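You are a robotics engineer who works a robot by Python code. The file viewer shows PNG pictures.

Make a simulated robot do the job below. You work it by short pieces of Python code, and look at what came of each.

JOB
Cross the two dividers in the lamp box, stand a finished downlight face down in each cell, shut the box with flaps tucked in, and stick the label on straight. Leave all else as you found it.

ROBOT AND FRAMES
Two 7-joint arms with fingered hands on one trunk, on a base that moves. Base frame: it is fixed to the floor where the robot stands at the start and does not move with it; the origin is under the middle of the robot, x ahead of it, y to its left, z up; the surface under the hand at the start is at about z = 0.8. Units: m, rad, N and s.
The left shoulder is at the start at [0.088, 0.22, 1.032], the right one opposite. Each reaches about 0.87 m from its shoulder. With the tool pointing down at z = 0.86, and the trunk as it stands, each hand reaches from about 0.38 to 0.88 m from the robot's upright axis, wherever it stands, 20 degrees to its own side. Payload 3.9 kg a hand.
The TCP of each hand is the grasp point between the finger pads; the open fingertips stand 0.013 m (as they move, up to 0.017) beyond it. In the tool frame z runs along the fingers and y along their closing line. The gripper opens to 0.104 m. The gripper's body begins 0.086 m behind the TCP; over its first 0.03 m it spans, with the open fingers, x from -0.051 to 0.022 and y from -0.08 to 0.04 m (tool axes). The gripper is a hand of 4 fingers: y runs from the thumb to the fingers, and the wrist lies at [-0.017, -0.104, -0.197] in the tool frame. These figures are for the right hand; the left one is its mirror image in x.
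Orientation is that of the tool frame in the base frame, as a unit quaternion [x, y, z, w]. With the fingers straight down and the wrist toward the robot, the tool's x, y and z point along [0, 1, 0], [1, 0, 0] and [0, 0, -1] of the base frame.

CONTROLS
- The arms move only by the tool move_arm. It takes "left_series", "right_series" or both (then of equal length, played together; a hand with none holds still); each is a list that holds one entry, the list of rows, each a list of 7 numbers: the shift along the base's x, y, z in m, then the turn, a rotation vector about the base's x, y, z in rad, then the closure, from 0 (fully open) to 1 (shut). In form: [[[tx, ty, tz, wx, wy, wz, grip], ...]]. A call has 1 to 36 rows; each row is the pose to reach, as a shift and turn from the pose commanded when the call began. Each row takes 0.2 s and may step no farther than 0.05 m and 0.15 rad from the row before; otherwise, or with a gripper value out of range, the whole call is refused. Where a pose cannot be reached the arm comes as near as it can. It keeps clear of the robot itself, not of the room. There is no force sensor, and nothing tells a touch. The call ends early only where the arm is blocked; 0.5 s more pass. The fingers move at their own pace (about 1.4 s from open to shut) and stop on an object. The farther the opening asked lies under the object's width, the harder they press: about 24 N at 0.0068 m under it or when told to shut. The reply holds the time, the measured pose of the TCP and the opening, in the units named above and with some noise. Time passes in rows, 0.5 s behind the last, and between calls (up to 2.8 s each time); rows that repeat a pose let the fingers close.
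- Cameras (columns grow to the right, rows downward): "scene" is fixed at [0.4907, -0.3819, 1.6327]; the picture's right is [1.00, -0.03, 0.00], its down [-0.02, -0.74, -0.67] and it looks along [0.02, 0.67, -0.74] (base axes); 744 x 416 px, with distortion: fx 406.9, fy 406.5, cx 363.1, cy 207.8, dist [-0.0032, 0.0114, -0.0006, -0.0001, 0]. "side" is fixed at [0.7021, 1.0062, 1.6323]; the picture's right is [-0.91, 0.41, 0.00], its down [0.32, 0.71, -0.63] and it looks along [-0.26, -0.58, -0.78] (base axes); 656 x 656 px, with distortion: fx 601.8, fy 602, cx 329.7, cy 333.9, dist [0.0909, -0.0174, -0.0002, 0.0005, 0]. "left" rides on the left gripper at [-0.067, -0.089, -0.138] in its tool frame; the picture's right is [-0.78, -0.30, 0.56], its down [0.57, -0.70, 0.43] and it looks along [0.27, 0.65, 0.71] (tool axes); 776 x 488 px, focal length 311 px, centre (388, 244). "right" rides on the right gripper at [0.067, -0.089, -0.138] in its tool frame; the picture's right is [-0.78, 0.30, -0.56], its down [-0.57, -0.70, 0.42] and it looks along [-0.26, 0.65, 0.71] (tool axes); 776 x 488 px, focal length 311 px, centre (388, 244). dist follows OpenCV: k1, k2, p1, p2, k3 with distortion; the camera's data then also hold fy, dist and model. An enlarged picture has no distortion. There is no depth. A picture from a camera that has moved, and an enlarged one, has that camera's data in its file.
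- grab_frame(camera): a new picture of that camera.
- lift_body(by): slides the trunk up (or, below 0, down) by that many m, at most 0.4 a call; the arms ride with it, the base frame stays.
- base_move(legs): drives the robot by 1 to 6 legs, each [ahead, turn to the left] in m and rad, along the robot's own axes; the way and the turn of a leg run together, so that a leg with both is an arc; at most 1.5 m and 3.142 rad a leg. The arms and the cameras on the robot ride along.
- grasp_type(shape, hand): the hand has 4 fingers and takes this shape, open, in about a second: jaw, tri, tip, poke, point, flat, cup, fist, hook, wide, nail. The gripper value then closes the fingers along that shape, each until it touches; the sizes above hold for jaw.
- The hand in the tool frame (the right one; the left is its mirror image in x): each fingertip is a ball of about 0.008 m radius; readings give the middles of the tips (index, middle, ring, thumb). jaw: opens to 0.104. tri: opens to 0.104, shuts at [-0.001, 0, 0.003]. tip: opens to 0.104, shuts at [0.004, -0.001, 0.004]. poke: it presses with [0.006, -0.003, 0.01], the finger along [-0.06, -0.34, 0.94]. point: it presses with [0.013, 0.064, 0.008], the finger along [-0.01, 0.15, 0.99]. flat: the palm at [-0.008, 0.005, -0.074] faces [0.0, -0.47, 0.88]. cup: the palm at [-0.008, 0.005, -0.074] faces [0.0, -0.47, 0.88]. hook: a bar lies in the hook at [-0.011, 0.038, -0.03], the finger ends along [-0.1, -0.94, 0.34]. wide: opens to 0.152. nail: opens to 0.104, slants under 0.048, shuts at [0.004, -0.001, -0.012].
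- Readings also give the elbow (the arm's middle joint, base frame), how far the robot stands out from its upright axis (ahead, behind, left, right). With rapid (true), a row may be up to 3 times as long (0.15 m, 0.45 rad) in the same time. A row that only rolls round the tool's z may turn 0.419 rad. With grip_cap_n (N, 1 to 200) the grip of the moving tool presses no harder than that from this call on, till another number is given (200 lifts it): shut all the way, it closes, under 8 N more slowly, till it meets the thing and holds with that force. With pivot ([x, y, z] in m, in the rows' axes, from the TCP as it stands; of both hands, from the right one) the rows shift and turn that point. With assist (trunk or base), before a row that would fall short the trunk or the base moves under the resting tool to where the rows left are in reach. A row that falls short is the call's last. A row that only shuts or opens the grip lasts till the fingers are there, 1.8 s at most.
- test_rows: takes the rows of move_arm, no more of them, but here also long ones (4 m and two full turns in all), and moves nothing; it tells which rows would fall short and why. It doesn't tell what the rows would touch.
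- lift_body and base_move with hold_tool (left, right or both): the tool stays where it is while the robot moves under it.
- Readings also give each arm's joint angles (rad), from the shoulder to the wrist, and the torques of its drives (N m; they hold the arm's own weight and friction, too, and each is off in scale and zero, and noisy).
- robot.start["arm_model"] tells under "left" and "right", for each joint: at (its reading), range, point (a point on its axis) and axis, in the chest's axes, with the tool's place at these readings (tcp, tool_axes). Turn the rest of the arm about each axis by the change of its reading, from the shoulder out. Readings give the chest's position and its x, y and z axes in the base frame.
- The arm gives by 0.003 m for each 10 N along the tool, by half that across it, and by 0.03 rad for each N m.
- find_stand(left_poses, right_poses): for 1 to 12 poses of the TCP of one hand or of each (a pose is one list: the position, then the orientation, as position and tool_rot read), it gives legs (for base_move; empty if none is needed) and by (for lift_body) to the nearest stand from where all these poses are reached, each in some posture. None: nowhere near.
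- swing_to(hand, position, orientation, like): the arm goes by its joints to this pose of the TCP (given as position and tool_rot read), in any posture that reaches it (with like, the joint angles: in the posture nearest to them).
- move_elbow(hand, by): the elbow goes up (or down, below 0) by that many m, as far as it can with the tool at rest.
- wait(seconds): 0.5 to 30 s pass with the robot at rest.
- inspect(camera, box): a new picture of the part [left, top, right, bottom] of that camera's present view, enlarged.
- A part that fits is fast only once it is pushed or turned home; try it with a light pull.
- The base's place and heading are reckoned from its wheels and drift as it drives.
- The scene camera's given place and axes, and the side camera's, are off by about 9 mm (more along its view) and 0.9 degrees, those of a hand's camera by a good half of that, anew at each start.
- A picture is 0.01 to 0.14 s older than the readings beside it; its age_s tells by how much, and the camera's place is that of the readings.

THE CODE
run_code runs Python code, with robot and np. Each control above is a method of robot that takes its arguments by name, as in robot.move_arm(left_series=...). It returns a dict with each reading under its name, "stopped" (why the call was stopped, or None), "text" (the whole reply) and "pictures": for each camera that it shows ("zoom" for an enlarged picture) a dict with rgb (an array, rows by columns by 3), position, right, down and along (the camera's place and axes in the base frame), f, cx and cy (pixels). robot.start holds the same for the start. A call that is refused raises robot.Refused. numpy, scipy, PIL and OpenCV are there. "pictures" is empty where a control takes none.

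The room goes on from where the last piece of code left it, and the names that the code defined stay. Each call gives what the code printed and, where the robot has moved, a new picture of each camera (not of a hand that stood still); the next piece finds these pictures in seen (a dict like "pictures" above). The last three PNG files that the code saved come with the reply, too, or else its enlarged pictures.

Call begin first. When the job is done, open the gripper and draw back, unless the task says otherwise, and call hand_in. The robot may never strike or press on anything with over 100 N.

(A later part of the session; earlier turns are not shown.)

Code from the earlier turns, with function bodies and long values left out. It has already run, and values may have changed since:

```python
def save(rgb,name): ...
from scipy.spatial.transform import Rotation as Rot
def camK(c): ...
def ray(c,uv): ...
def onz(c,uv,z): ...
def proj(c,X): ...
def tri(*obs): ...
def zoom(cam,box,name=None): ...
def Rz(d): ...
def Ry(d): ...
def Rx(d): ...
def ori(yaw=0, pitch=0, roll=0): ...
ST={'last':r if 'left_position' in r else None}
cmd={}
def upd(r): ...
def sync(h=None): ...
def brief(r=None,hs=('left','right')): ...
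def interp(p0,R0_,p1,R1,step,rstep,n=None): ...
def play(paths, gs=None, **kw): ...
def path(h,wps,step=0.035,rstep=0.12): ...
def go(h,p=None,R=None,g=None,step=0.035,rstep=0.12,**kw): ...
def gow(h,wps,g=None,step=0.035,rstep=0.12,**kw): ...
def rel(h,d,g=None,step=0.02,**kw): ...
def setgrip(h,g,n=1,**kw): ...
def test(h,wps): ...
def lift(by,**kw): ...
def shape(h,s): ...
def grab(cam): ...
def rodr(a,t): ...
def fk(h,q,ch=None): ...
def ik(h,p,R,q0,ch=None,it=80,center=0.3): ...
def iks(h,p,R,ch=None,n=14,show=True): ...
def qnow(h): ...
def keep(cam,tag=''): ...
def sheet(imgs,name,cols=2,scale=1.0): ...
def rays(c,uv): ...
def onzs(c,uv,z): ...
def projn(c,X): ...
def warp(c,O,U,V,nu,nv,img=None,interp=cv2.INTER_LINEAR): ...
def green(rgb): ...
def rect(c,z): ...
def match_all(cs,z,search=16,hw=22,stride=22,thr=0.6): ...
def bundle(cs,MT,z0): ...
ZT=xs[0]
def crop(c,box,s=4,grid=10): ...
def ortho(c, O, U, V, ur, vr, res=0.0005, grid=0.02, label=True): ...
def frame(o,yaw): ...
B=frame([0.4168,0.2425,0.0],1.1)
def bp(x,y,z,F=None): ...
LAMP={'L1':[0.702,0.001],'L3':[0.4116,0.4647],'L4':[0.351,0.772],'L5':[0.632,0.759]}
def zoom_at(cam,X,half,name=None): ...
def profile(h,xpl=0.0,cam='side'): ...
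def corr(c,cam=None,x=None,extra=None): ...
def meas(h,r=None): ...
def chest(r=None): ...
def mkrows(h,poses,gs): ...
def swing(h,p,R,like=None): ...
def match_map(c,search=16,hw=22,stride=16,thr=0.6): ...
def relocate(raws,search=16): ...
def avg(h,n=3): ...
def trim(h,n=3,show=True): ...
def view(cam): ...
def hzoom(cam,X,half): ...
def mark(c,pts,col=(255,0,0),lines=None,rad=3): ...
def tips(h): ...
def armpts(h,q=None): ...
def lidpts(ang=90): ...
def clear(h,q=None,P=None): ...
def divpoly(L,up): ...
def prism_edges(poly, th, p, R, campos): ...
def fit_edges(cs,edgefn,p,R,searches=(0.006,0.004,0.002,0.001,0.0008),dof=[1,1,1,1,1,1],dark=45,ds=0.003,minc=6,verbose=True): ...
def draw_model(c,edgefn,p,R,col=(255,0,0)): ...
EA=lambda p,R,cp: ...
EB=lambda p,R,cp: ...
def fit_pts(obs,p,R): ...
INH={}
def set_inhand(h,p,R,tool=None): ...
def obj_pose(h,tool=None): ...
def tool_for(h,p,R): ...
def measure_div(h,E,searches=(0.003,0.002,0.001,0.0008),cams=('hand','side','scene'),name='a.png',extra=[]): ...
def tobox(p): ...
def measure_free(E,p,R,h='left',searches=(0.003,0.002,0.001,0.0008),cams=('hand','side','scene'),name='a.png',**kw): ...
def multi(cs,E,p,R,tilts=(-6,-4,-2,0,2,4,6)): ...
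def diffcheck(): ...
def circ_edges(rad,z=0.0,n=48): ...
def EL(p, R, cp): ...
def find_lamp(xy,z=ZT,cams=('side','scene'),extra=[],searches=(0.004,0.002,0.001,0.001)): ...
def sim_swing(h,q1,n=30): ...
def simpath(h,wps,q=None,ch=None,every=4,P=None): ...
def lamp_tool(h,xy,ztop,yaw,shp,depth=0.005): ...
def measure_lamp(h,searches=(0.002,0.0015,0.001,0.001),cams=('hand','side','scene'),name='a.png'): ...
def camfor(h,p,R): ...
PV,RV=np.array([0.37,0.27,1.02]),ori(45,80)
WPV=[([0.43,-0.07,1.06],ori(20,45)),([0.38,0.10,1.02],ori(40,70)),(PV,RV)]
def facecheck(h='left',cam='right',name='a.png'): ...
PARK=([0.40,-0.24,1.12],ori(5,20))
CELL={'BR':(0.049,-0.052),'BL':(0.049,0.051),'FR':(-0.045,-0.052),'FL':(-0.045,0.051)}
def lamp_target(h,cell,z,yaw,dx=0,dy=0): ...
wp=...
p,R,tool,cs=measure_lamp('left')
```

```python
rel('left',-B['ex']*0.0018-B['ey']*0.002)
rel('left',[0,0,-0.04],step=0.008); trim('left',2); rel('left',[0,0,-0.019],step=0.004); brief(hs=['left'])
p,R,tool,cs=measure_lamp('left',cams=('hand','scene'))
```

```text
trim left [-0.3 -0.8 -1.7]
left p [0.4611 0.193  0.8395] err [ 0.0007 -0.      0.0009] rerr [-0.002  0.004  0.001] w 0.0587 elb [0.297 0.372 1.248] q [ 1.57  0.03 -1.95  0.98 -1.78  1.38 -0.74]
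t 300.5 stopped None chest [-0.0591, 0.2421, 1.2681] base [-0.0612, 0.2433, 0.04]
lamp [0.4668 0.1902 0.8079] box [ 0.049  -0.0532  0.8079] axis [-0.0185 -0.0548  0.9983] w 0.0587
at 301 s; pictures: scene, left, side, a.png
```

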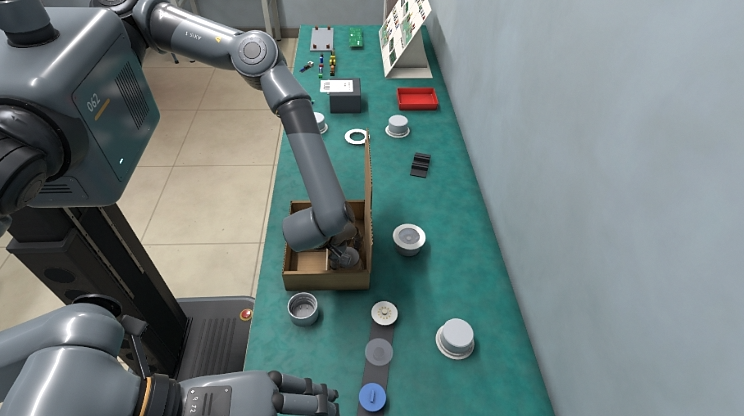

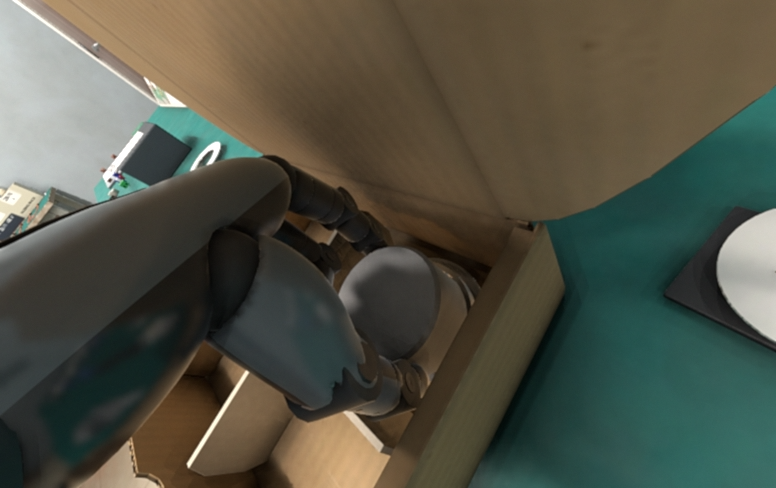

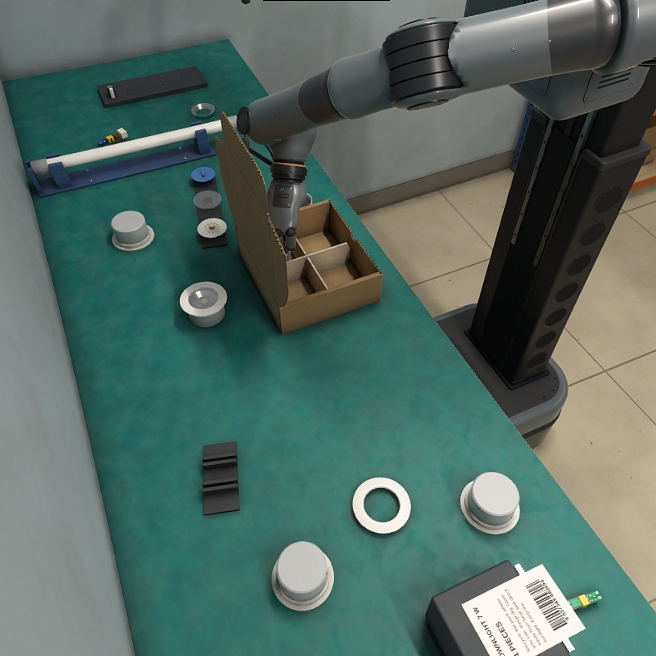

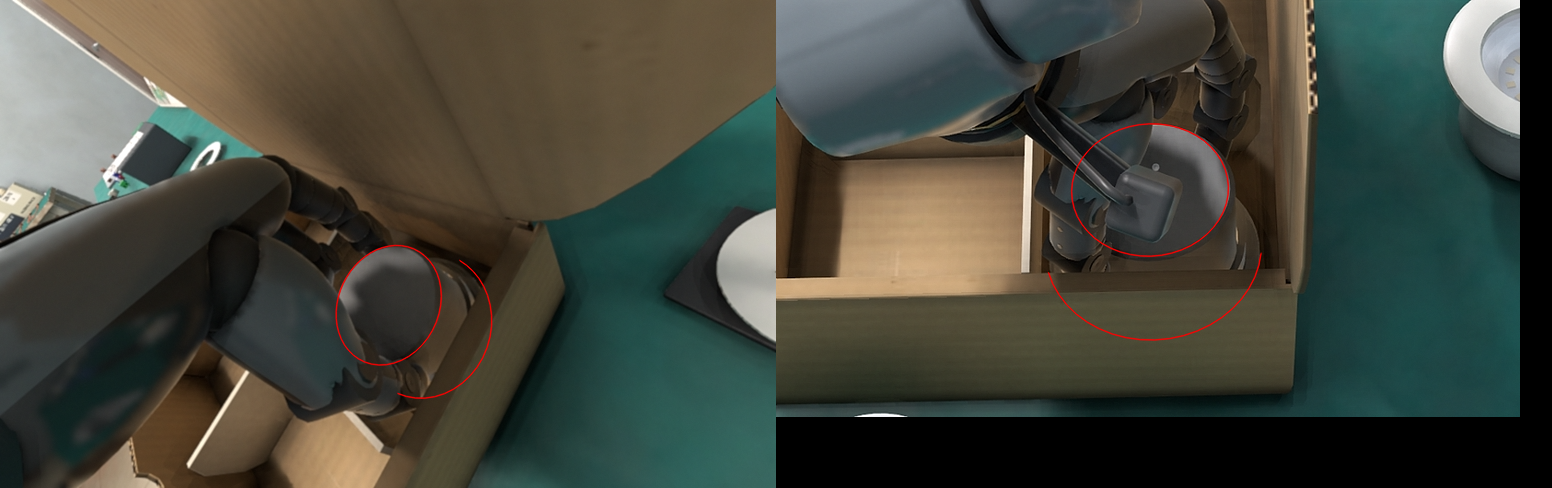

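```python
rel('left',[0,0,-0.003],step=0.0015)
def release(h,g=0.34):
    setgrip(h,g,n=2); upd(robot.wait(seconds=0.7)); print('open',ST['last'][h+'_width'])
release('left')
rel('left',[0,0,0.045],step=0.008); rel('left',[-0.03,0,0.04]); 
gow('left',[([0.38,0.42,0.98],ori(58,0)),([0.36,0.70,0.96],ori(58,0))],g=0.2)
cs=[zoom_at('side',bp(0,0,0.83),0.13),zoom_at('scene',bp(0,0,0.83),0.12)]
sheet([c['rgb'] for c in cs],'b.png')
pl=find_lamp(LAMP['L4'],extra=[view('left')],cams=('side',))
```

```text
open 0.0678
fit n [43, 69] res mm 0.61 p [0.3505 0.7728 0.7989] rpy [0. 0. 0.]
at 311 s; pictures: scene, left, side, b.png, a.png
```

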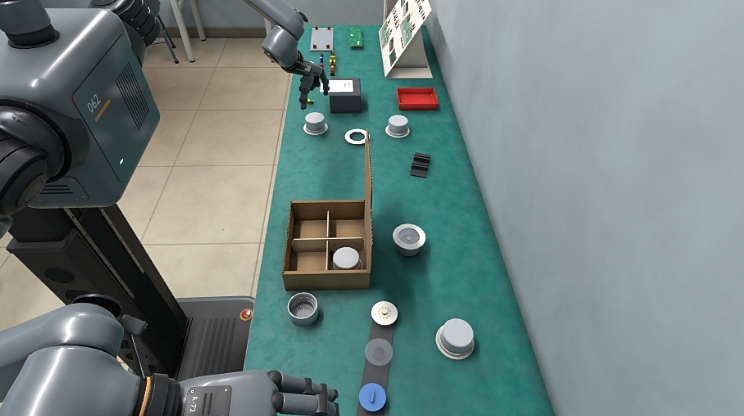

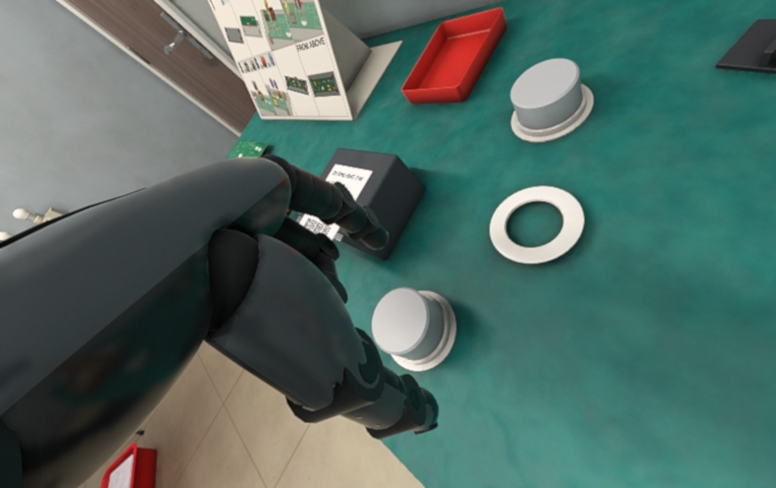

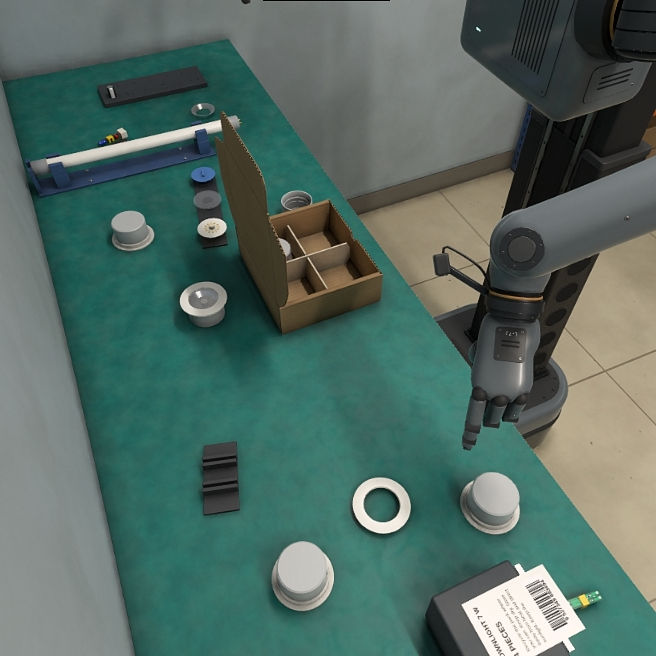

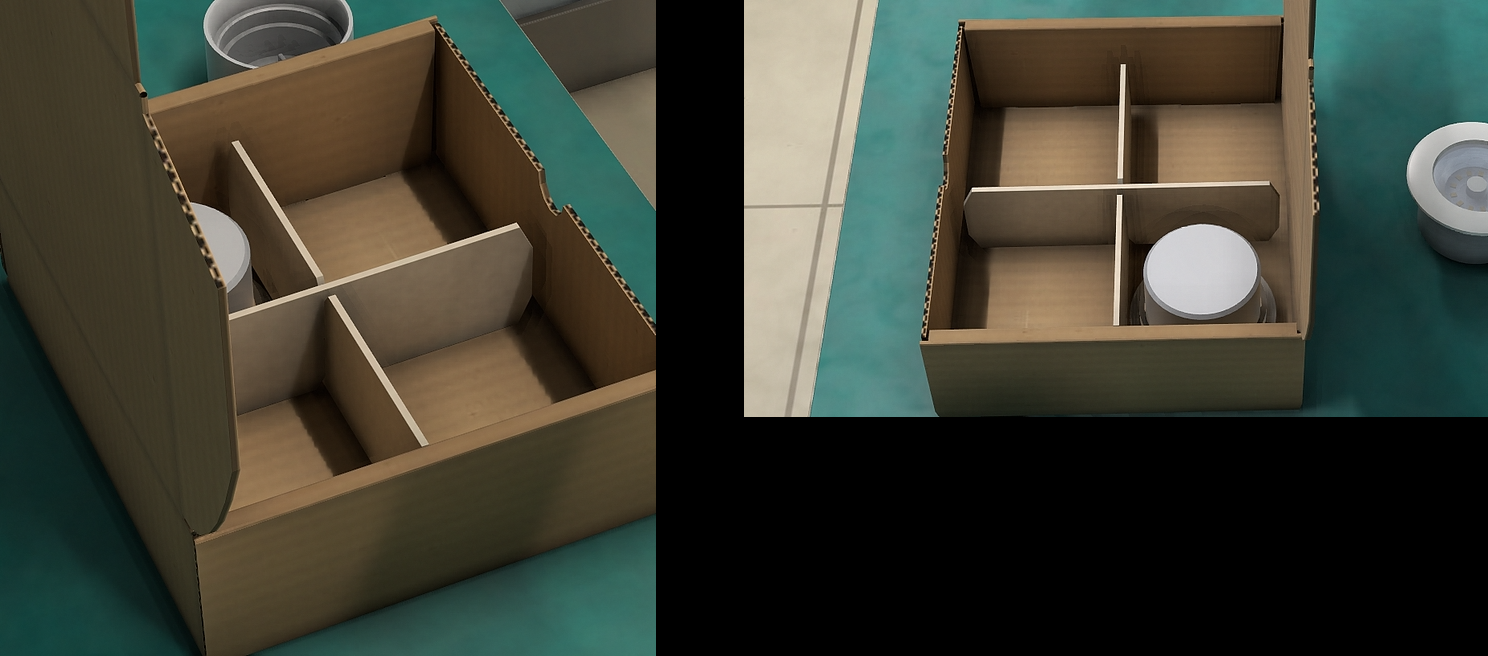

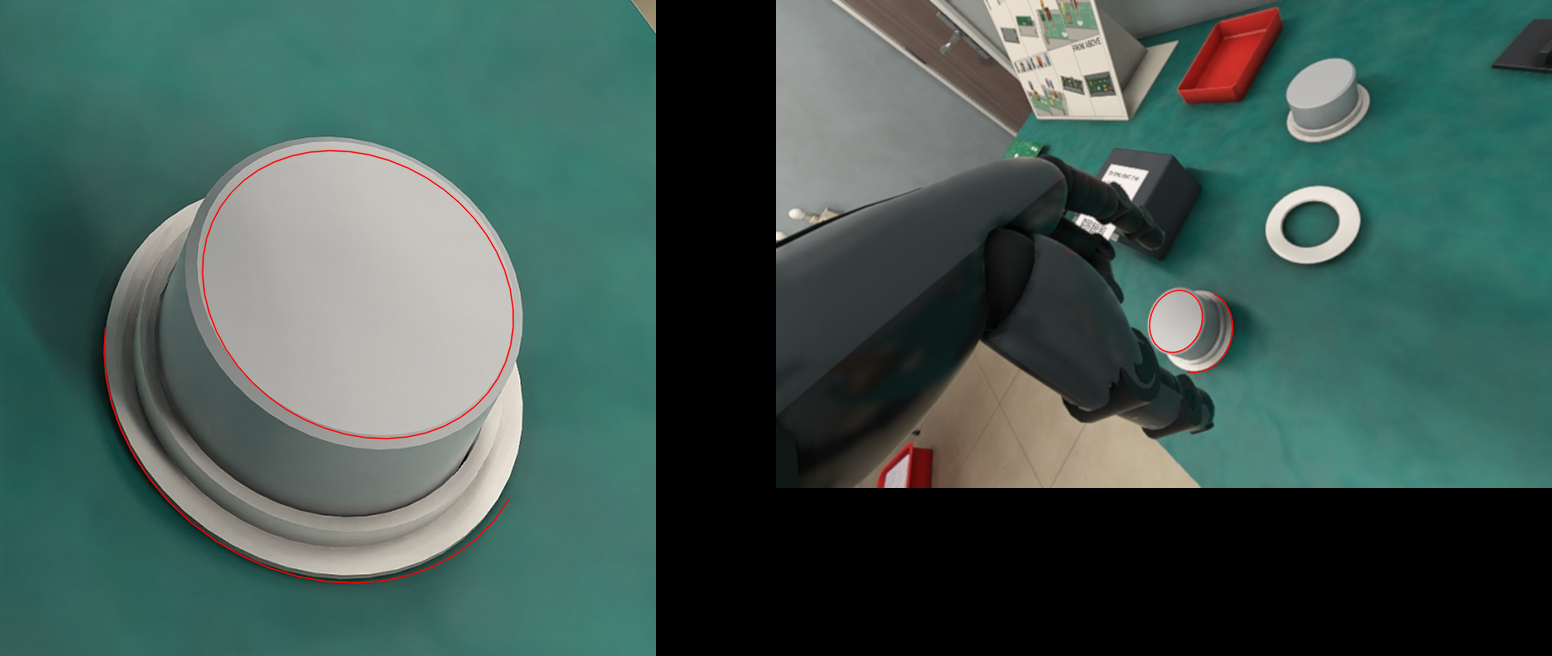

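```python
def pick_lamp(h,pl,yaw,depth=0.006):
    gp,gR=lamp_tool(h,pl,0.840,yaw,'tip',depth); gp=gp+gR.apply([0,0.0012,0])
    t=test(h,[(gp+[0,0,0.06],gR),(gp,gR)]).split('\n')[0]; print(t); assert 'every row' in t
    go(h,gp+[0,0,0.06],gR,g=0.2); trim(h,2); r=go(h,gp,step=0.012); assert not r['stopped']; trim(h,2)
    setgrip(h,1.0,n=3,grip_cap_n=12); upd(robot.wait(seconds=1)); w=ST['last'][h+'_width']; print('width',w); assert 0.055<w<0.066
    set_inhand(h,np.array([pl[0],pl[1],ZT]),Rot.identity(),avg(h,2)); print('tcp z at pick',ST['last'][h+'_position'][2])
    rel(h,[0,0,0.03],step=0.008); rel(h,[0,0,0.07])
pick_lamp('left',[0.3505,0.7722],45)
gow('left',[([0.38,0.60,1.0],ori(55,0)),([0.38,0.48,1.22],ori(58,-15))],step=0.025)
gow('right',WPV); facecheck(name='b.png'); gow('right',[WPV[1],WPV[0],PARK])
go('left',[0.38,0.48,1.0],ori(58,0),step=0.025)
p,R,tool,cs=measure_lamp('left'); brief()
```

```text
every row is in reach
trim left [0.6 0.5 2.9]
trim left [-1.4 -0.1 -2.2]
width 0.0583
tcp z at pick 0.8346
lamp [0.3853 0.4788 0.9637] box [-0.0269  0.2368  0.9637] axis [ 0.0327 -0.0381  0.9987] w 0.0582
left p [0.3811 0.4806 1.0002] err [0.0011 0.0006 0.0002] rerr [-0.001 -0.004 -0.002] w 0.0582 elb [0.196 0.68  1.366] q [ 1.68  1.29 -1.82  2.17 -2.03  1.52 -0.88]
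right p [ 0.4    -0.2396  1.1194] err [ 0.      0.0004 -0.0006] rerr [ 0.     0.001 -0.002] w 0.1035 elb [-0.108 -0.238  1.209] q [-0.83  1.12  0.84  2.27  1.31 -0.75  0.12]
t 340.0 stopped None chest [-0.0583, 0.2422, 1.2672] base [-0.0611, 0.2433, 0.04]
at 340 s; pictures: scene, left, side, b.png, a.png
```

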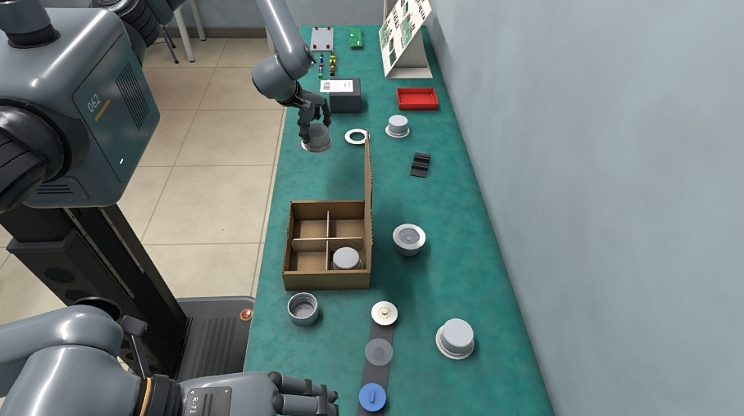

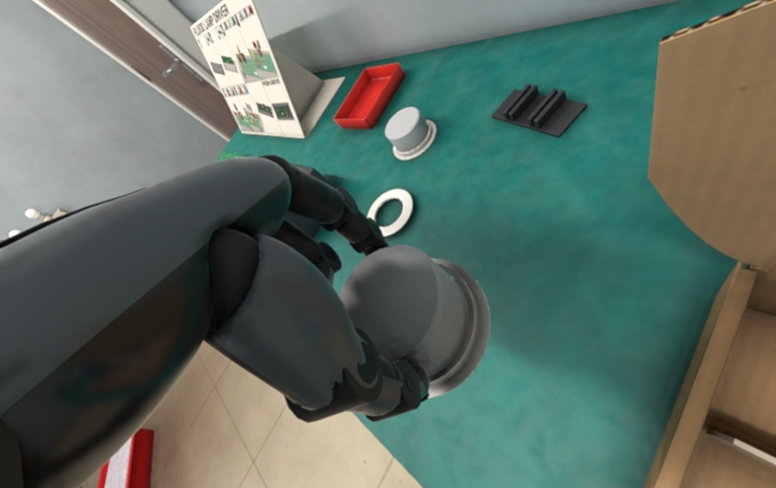

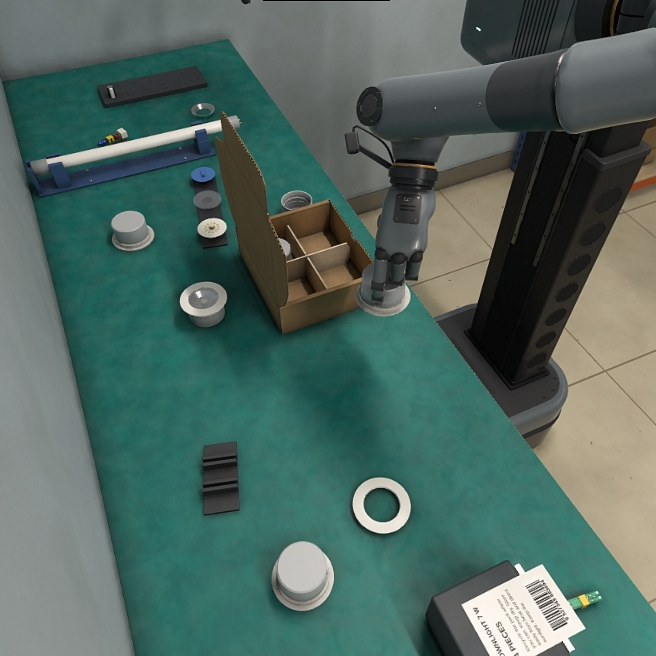

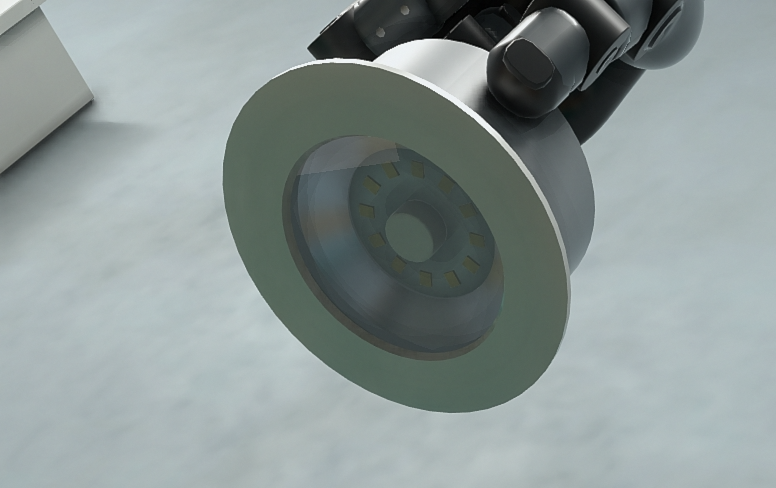

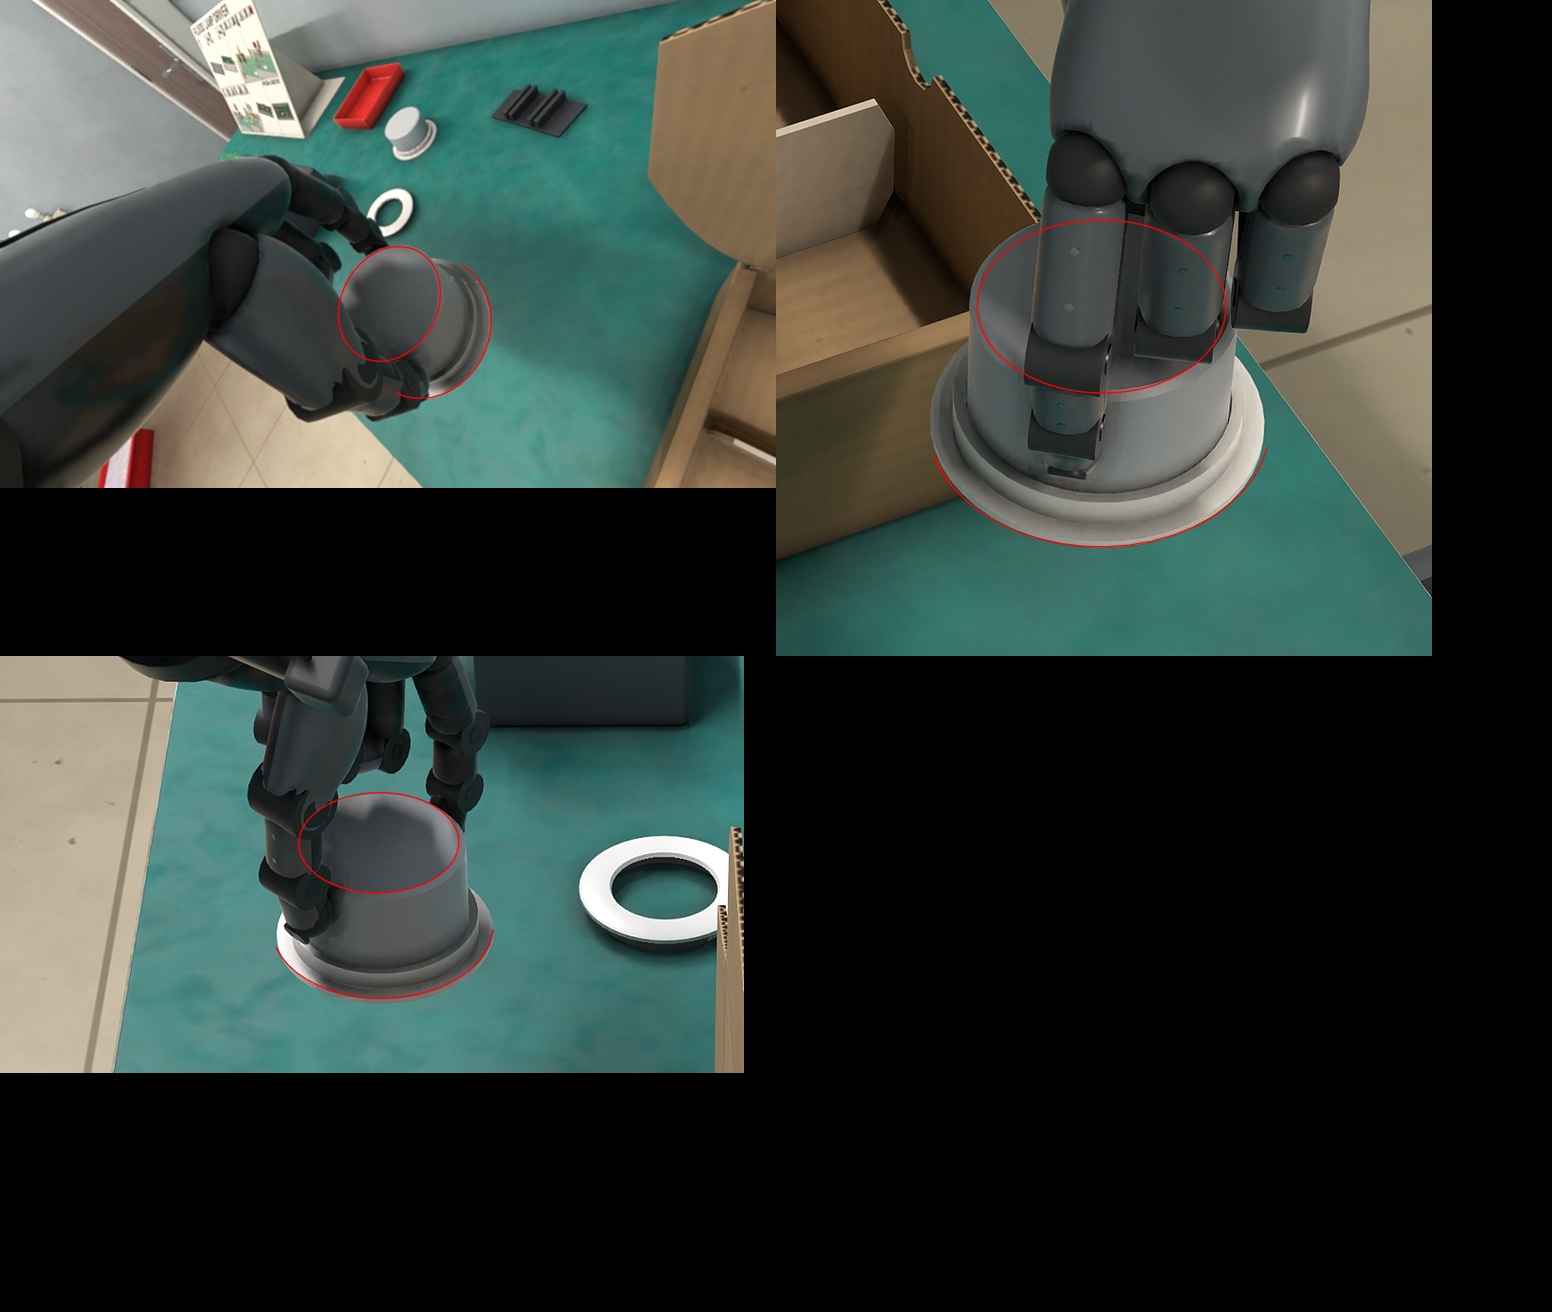

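```python
set_inhand('left',p,Rot.from_rotvec(R.as_rotvec()*0.6),tool)
CELL['BL']=(0.0485,0.049)
wp=[lamp_target('left','BL',0.93,60,dx=-0.06,dy=0.06),lamp_target('left','BL',0.91,60,dx=-0.015),lamp_target('left','BL',0.885,60),lamp_target('left','BL',0.802,60)]
print(test('left',wp).split('\n')[0]); simpath('left',wp,every=0)
gow('left',wp[:2],step=0.025); trim('left'); go('left',*lamp_target('left','BL',0.875,60),step=0.01); trim('left'); print(clear('left'))
p,R,tool,cs=measure_lamp('left',cams=('hand','scene'))
sheet([ortho(c,bp(0,0,0.876),-B['ey'],B['ex'],(-0.13,0.03),(-0.03,0.12),res=0.0003,grid=0.01) for c in cs],'b.png',cols=3)
```

```text
every row is in reach
worst clear 0.021 margin 0.39248456937222675
trim left [ 1.2  0.5 -0.4]
trim left [-0.1 -0.7  1.5]
[0.244 0.138 0.028 0.023 0.06  0.023]
lamp [0.4633 0.2923 0.8772] box [0.0475 0.0489 0.8772] axis [ 0.0711 -0.0399  0.9967] w 0.0579
at 349 s; pictures: scene, left, side, a.png, b.png
```

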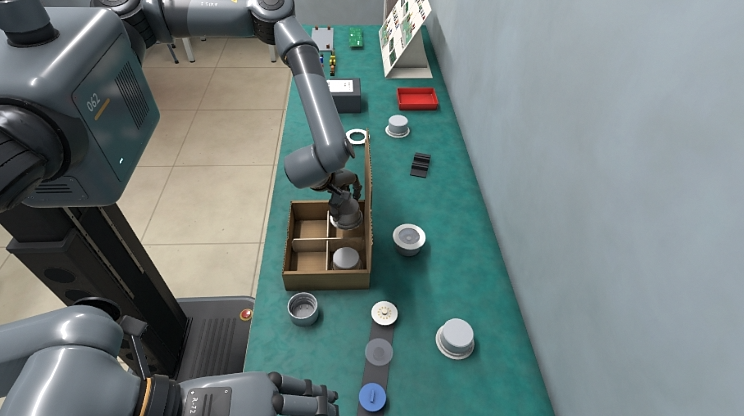

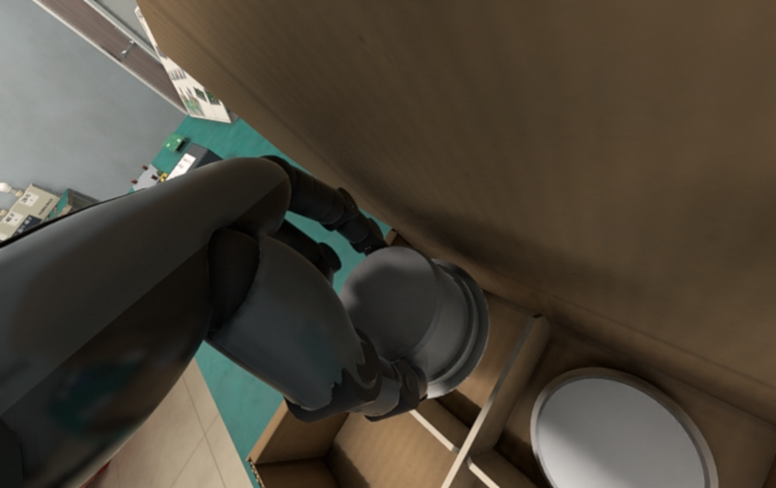

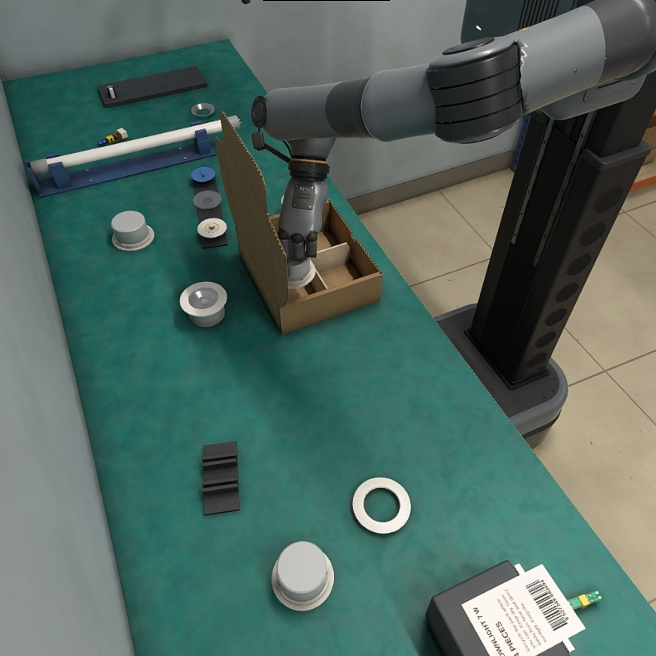

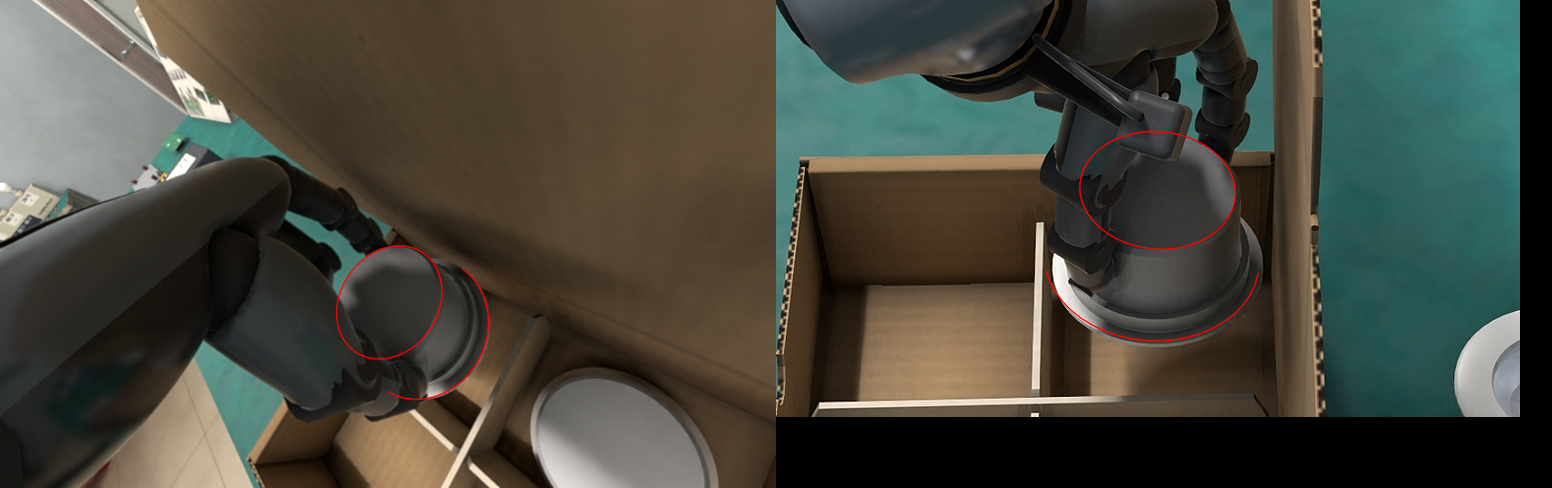

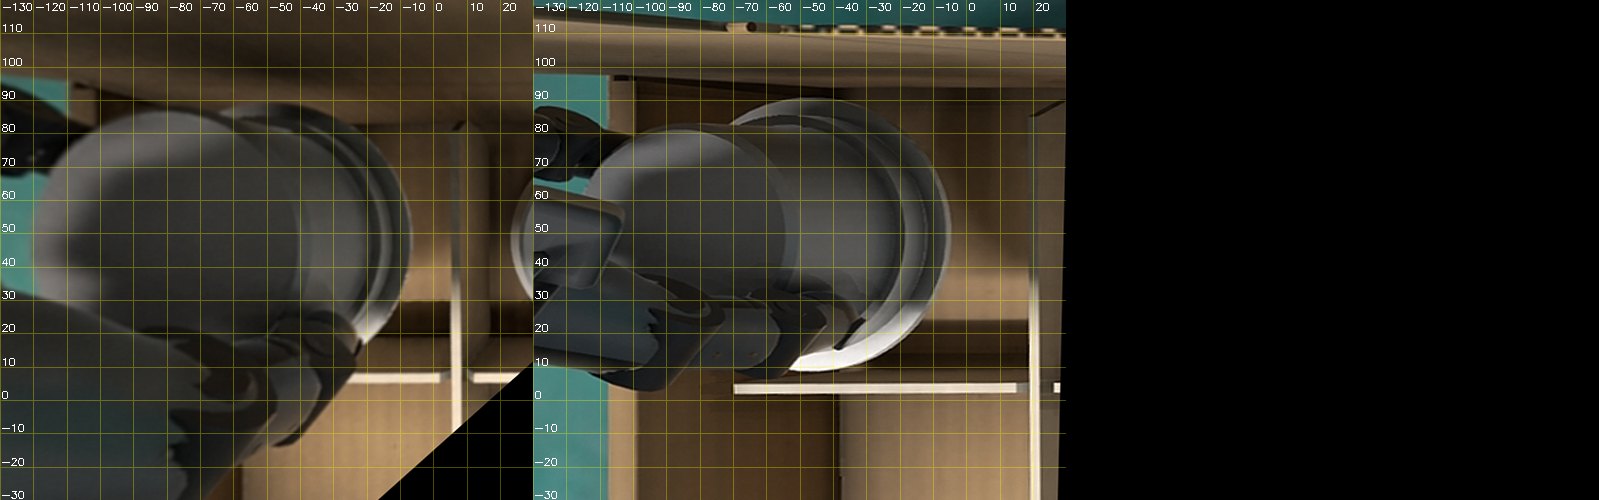

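```python
def put_down(h,ztcp,g=0.34,away=(-0.03,0,0.04)):
    p=cmd[h][0].copy(); r=go(h,[p[0],p[1],ztcp+0.02],step=0.008); assert not r['stopped']; trim(h,2)
    r=go(h,[p[0],p[1],ztcp],step=0.004); assert not r['stopped']; brief(hs=[h]); print(ST['last'][h+'_width'])
    im=[view(h)['rgb'],zoom_at('scene',cmd[h][0],0.09)['rgb']]
    release(h,g); rel(h,[0,0,0.045],step=0.008); rel(h,away); return im
rel('left',B['ey']*0.001)
im=put_down('left',0.8366)
gow('left',[([0.38,0.45,0.99],ori(55,0)),([0.56,0.70,0.97],ori(40,0))],g=0.2)
cs=[zoom_at('side',bp(0,0,0.83),0.13),zoom_at('scene',bp(0,0,0.83),0.12)]
sheet(im+[c['rgb'] for c in cs],'b.png')
pl=find_lamp(LAMP['L5'],extra=[view('left')],cams=('side',))
```

```text
trim left [0.7 0.5 0.4]
left p [0.4594 0.2962 0.838 ] err [0.0002 0.0004 0.0014] rerr [ 0.001 -0.003  0.003] w 0.058 elb [0.306 0.487 1.235] q [ 1.42  0.39 -1.79  1.33 -2.07  1.46 -0.71]
t 354.4 stopped None chest [-0.0597, 0.2423, 1.27] base [-0.0612, 0.2433, 0.04]
0.058
open 0.0695
fit n [43, 59] res mm 0.74 p [0.6327 0.7579 0.7989] rpy [0. 0. 0.]
at 363 s; pictures: scene, left, side, b.png, a.png
```

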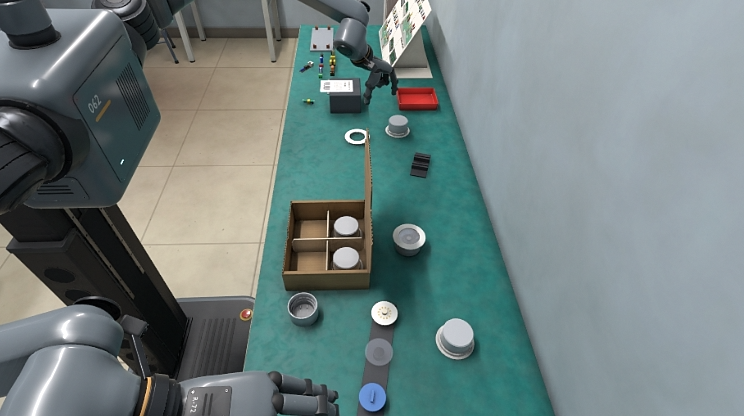

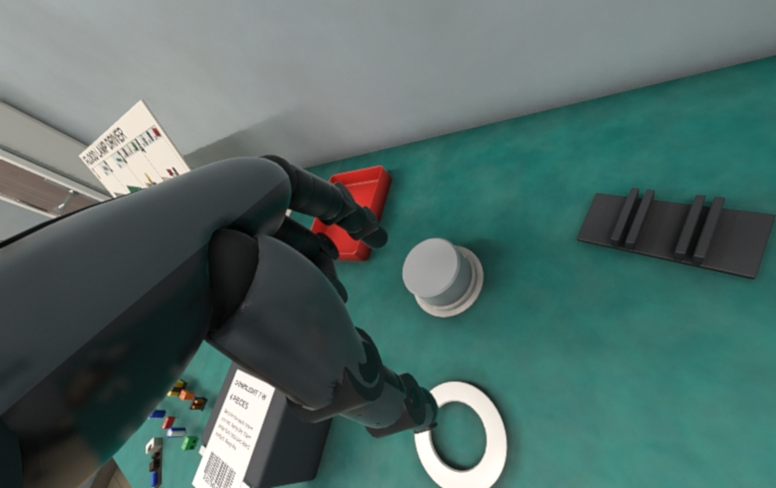

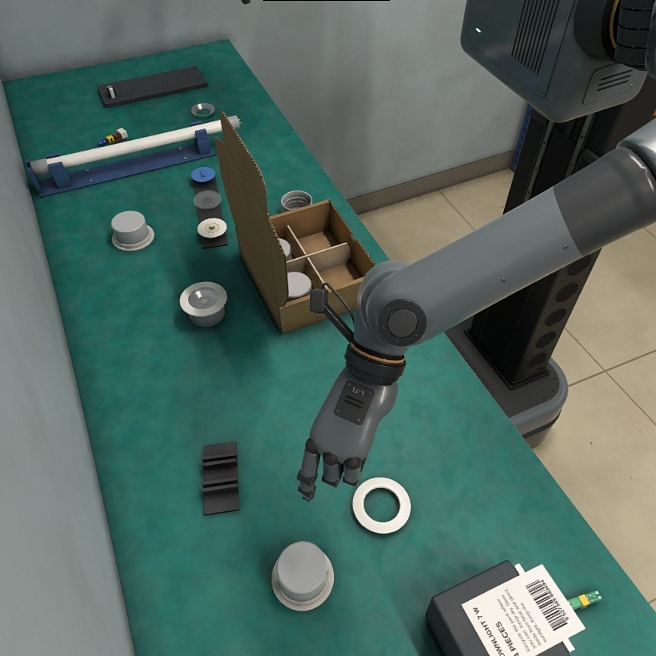

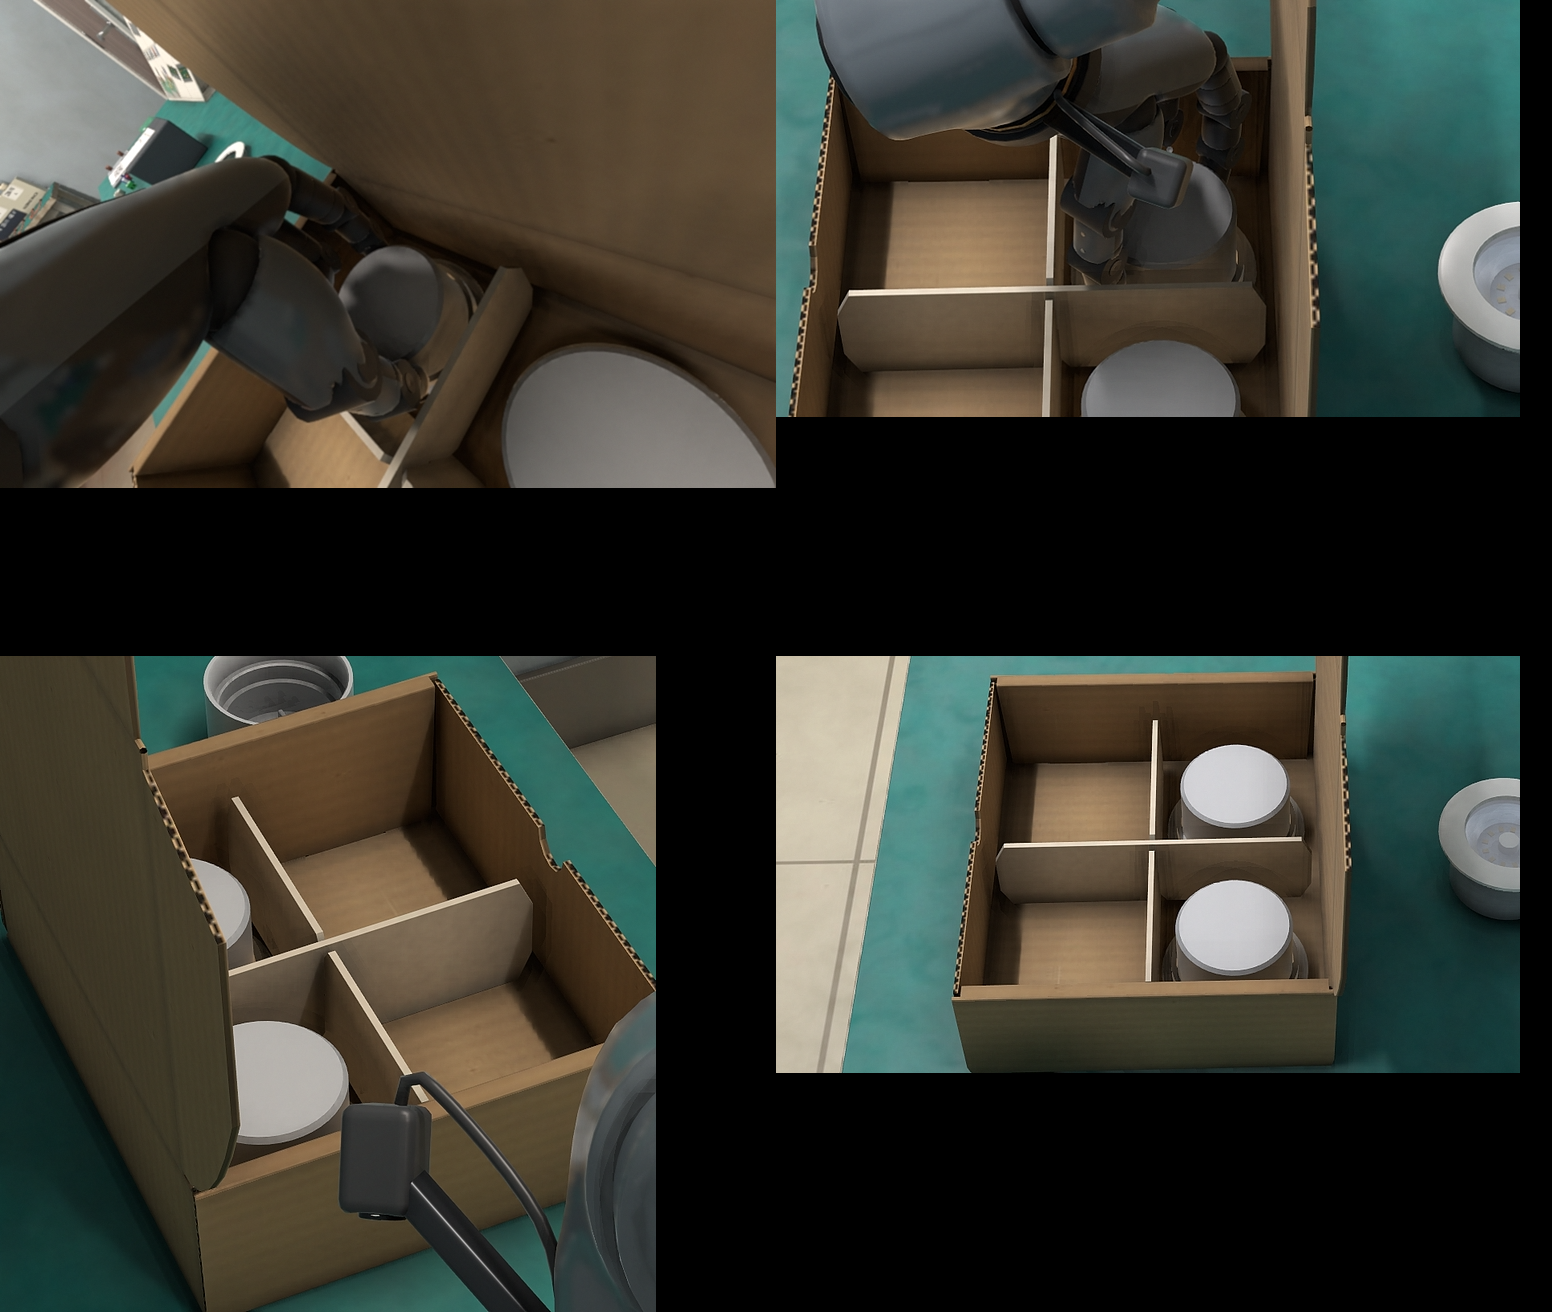

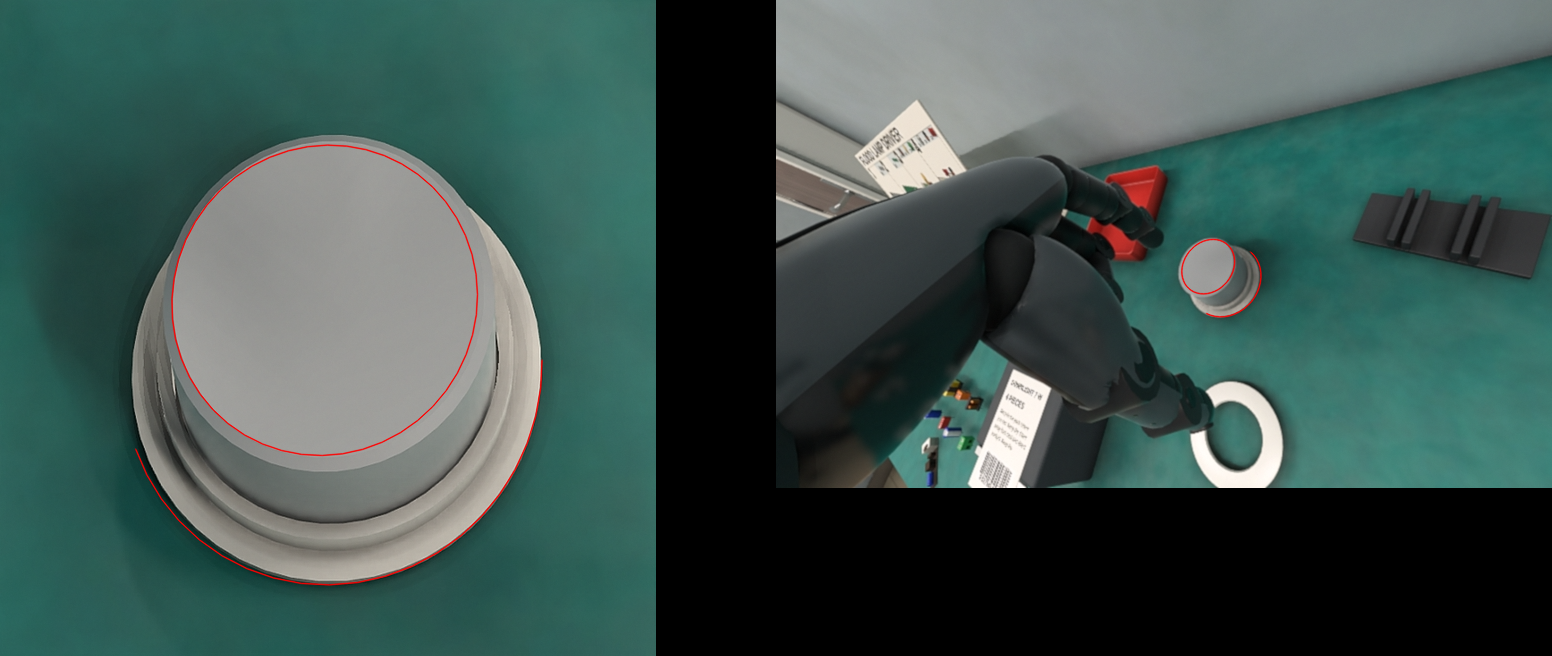

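```python
rel('left',[0,0,0.05]); lift(-0.09)
pick_lamp('left',[0.6322,0.7582],35)
go('left',[0.50,0.66,0.96],ori(45,0),step=0.025); lift(0.09)
gow('left',[([0.40,0.58,1.08],ori(55,0)),([0.38,0.48,1.22],ori(58,-15))],step=0.025)
gow('right',WPV); facecheck(name='b.png'); gow('right',[WPV[1],WPV[0],PARK])
go('left',[0.38,0.48,1.0],ori(58,0),step=0.025)
p,R,tool,cs=measure_lamp('left'); brief()
```

```text
every row is in reach
trim left [-1.1  1.1 -2.5]
trim left [ 1.1 -1.2  1.2]
width 0.0594
tcp z at pick 0.8326
lamp [0.3833 0.4749 0.9676] box [-0.029   0.233   0.9676] axis [ 0.0195 -0.0142  0.9997] w 0.0587
left p [0.3784 0.4793 1.0011] err [-0.0016 -0.0007  0.0011] rerr [-0.004 -0.001  0.   ] w 0.0587 elb [0.205 0.676 1.381] q [ 1.76  1.26 -1.9   2.17 -2.    1.48 -0.85]
right p [ 0.3987 -0.2421  1.1216] err [-0.0013 -0.0021  0.0016] rerr [-0.001  0.003  0.003] w 0.1035 elb [-0.106 -0.234  1.204] q [-0.8   1.1   0.84  2.26  1.32 -0.78  0.1 ]
t 395.6 stopped None chest [-0.0583, 0.2422, 1.2684] base [-0.0611, 0.2433, 0.04]
at 396 s; pictures: scene, left, side, b.png, a.png
```

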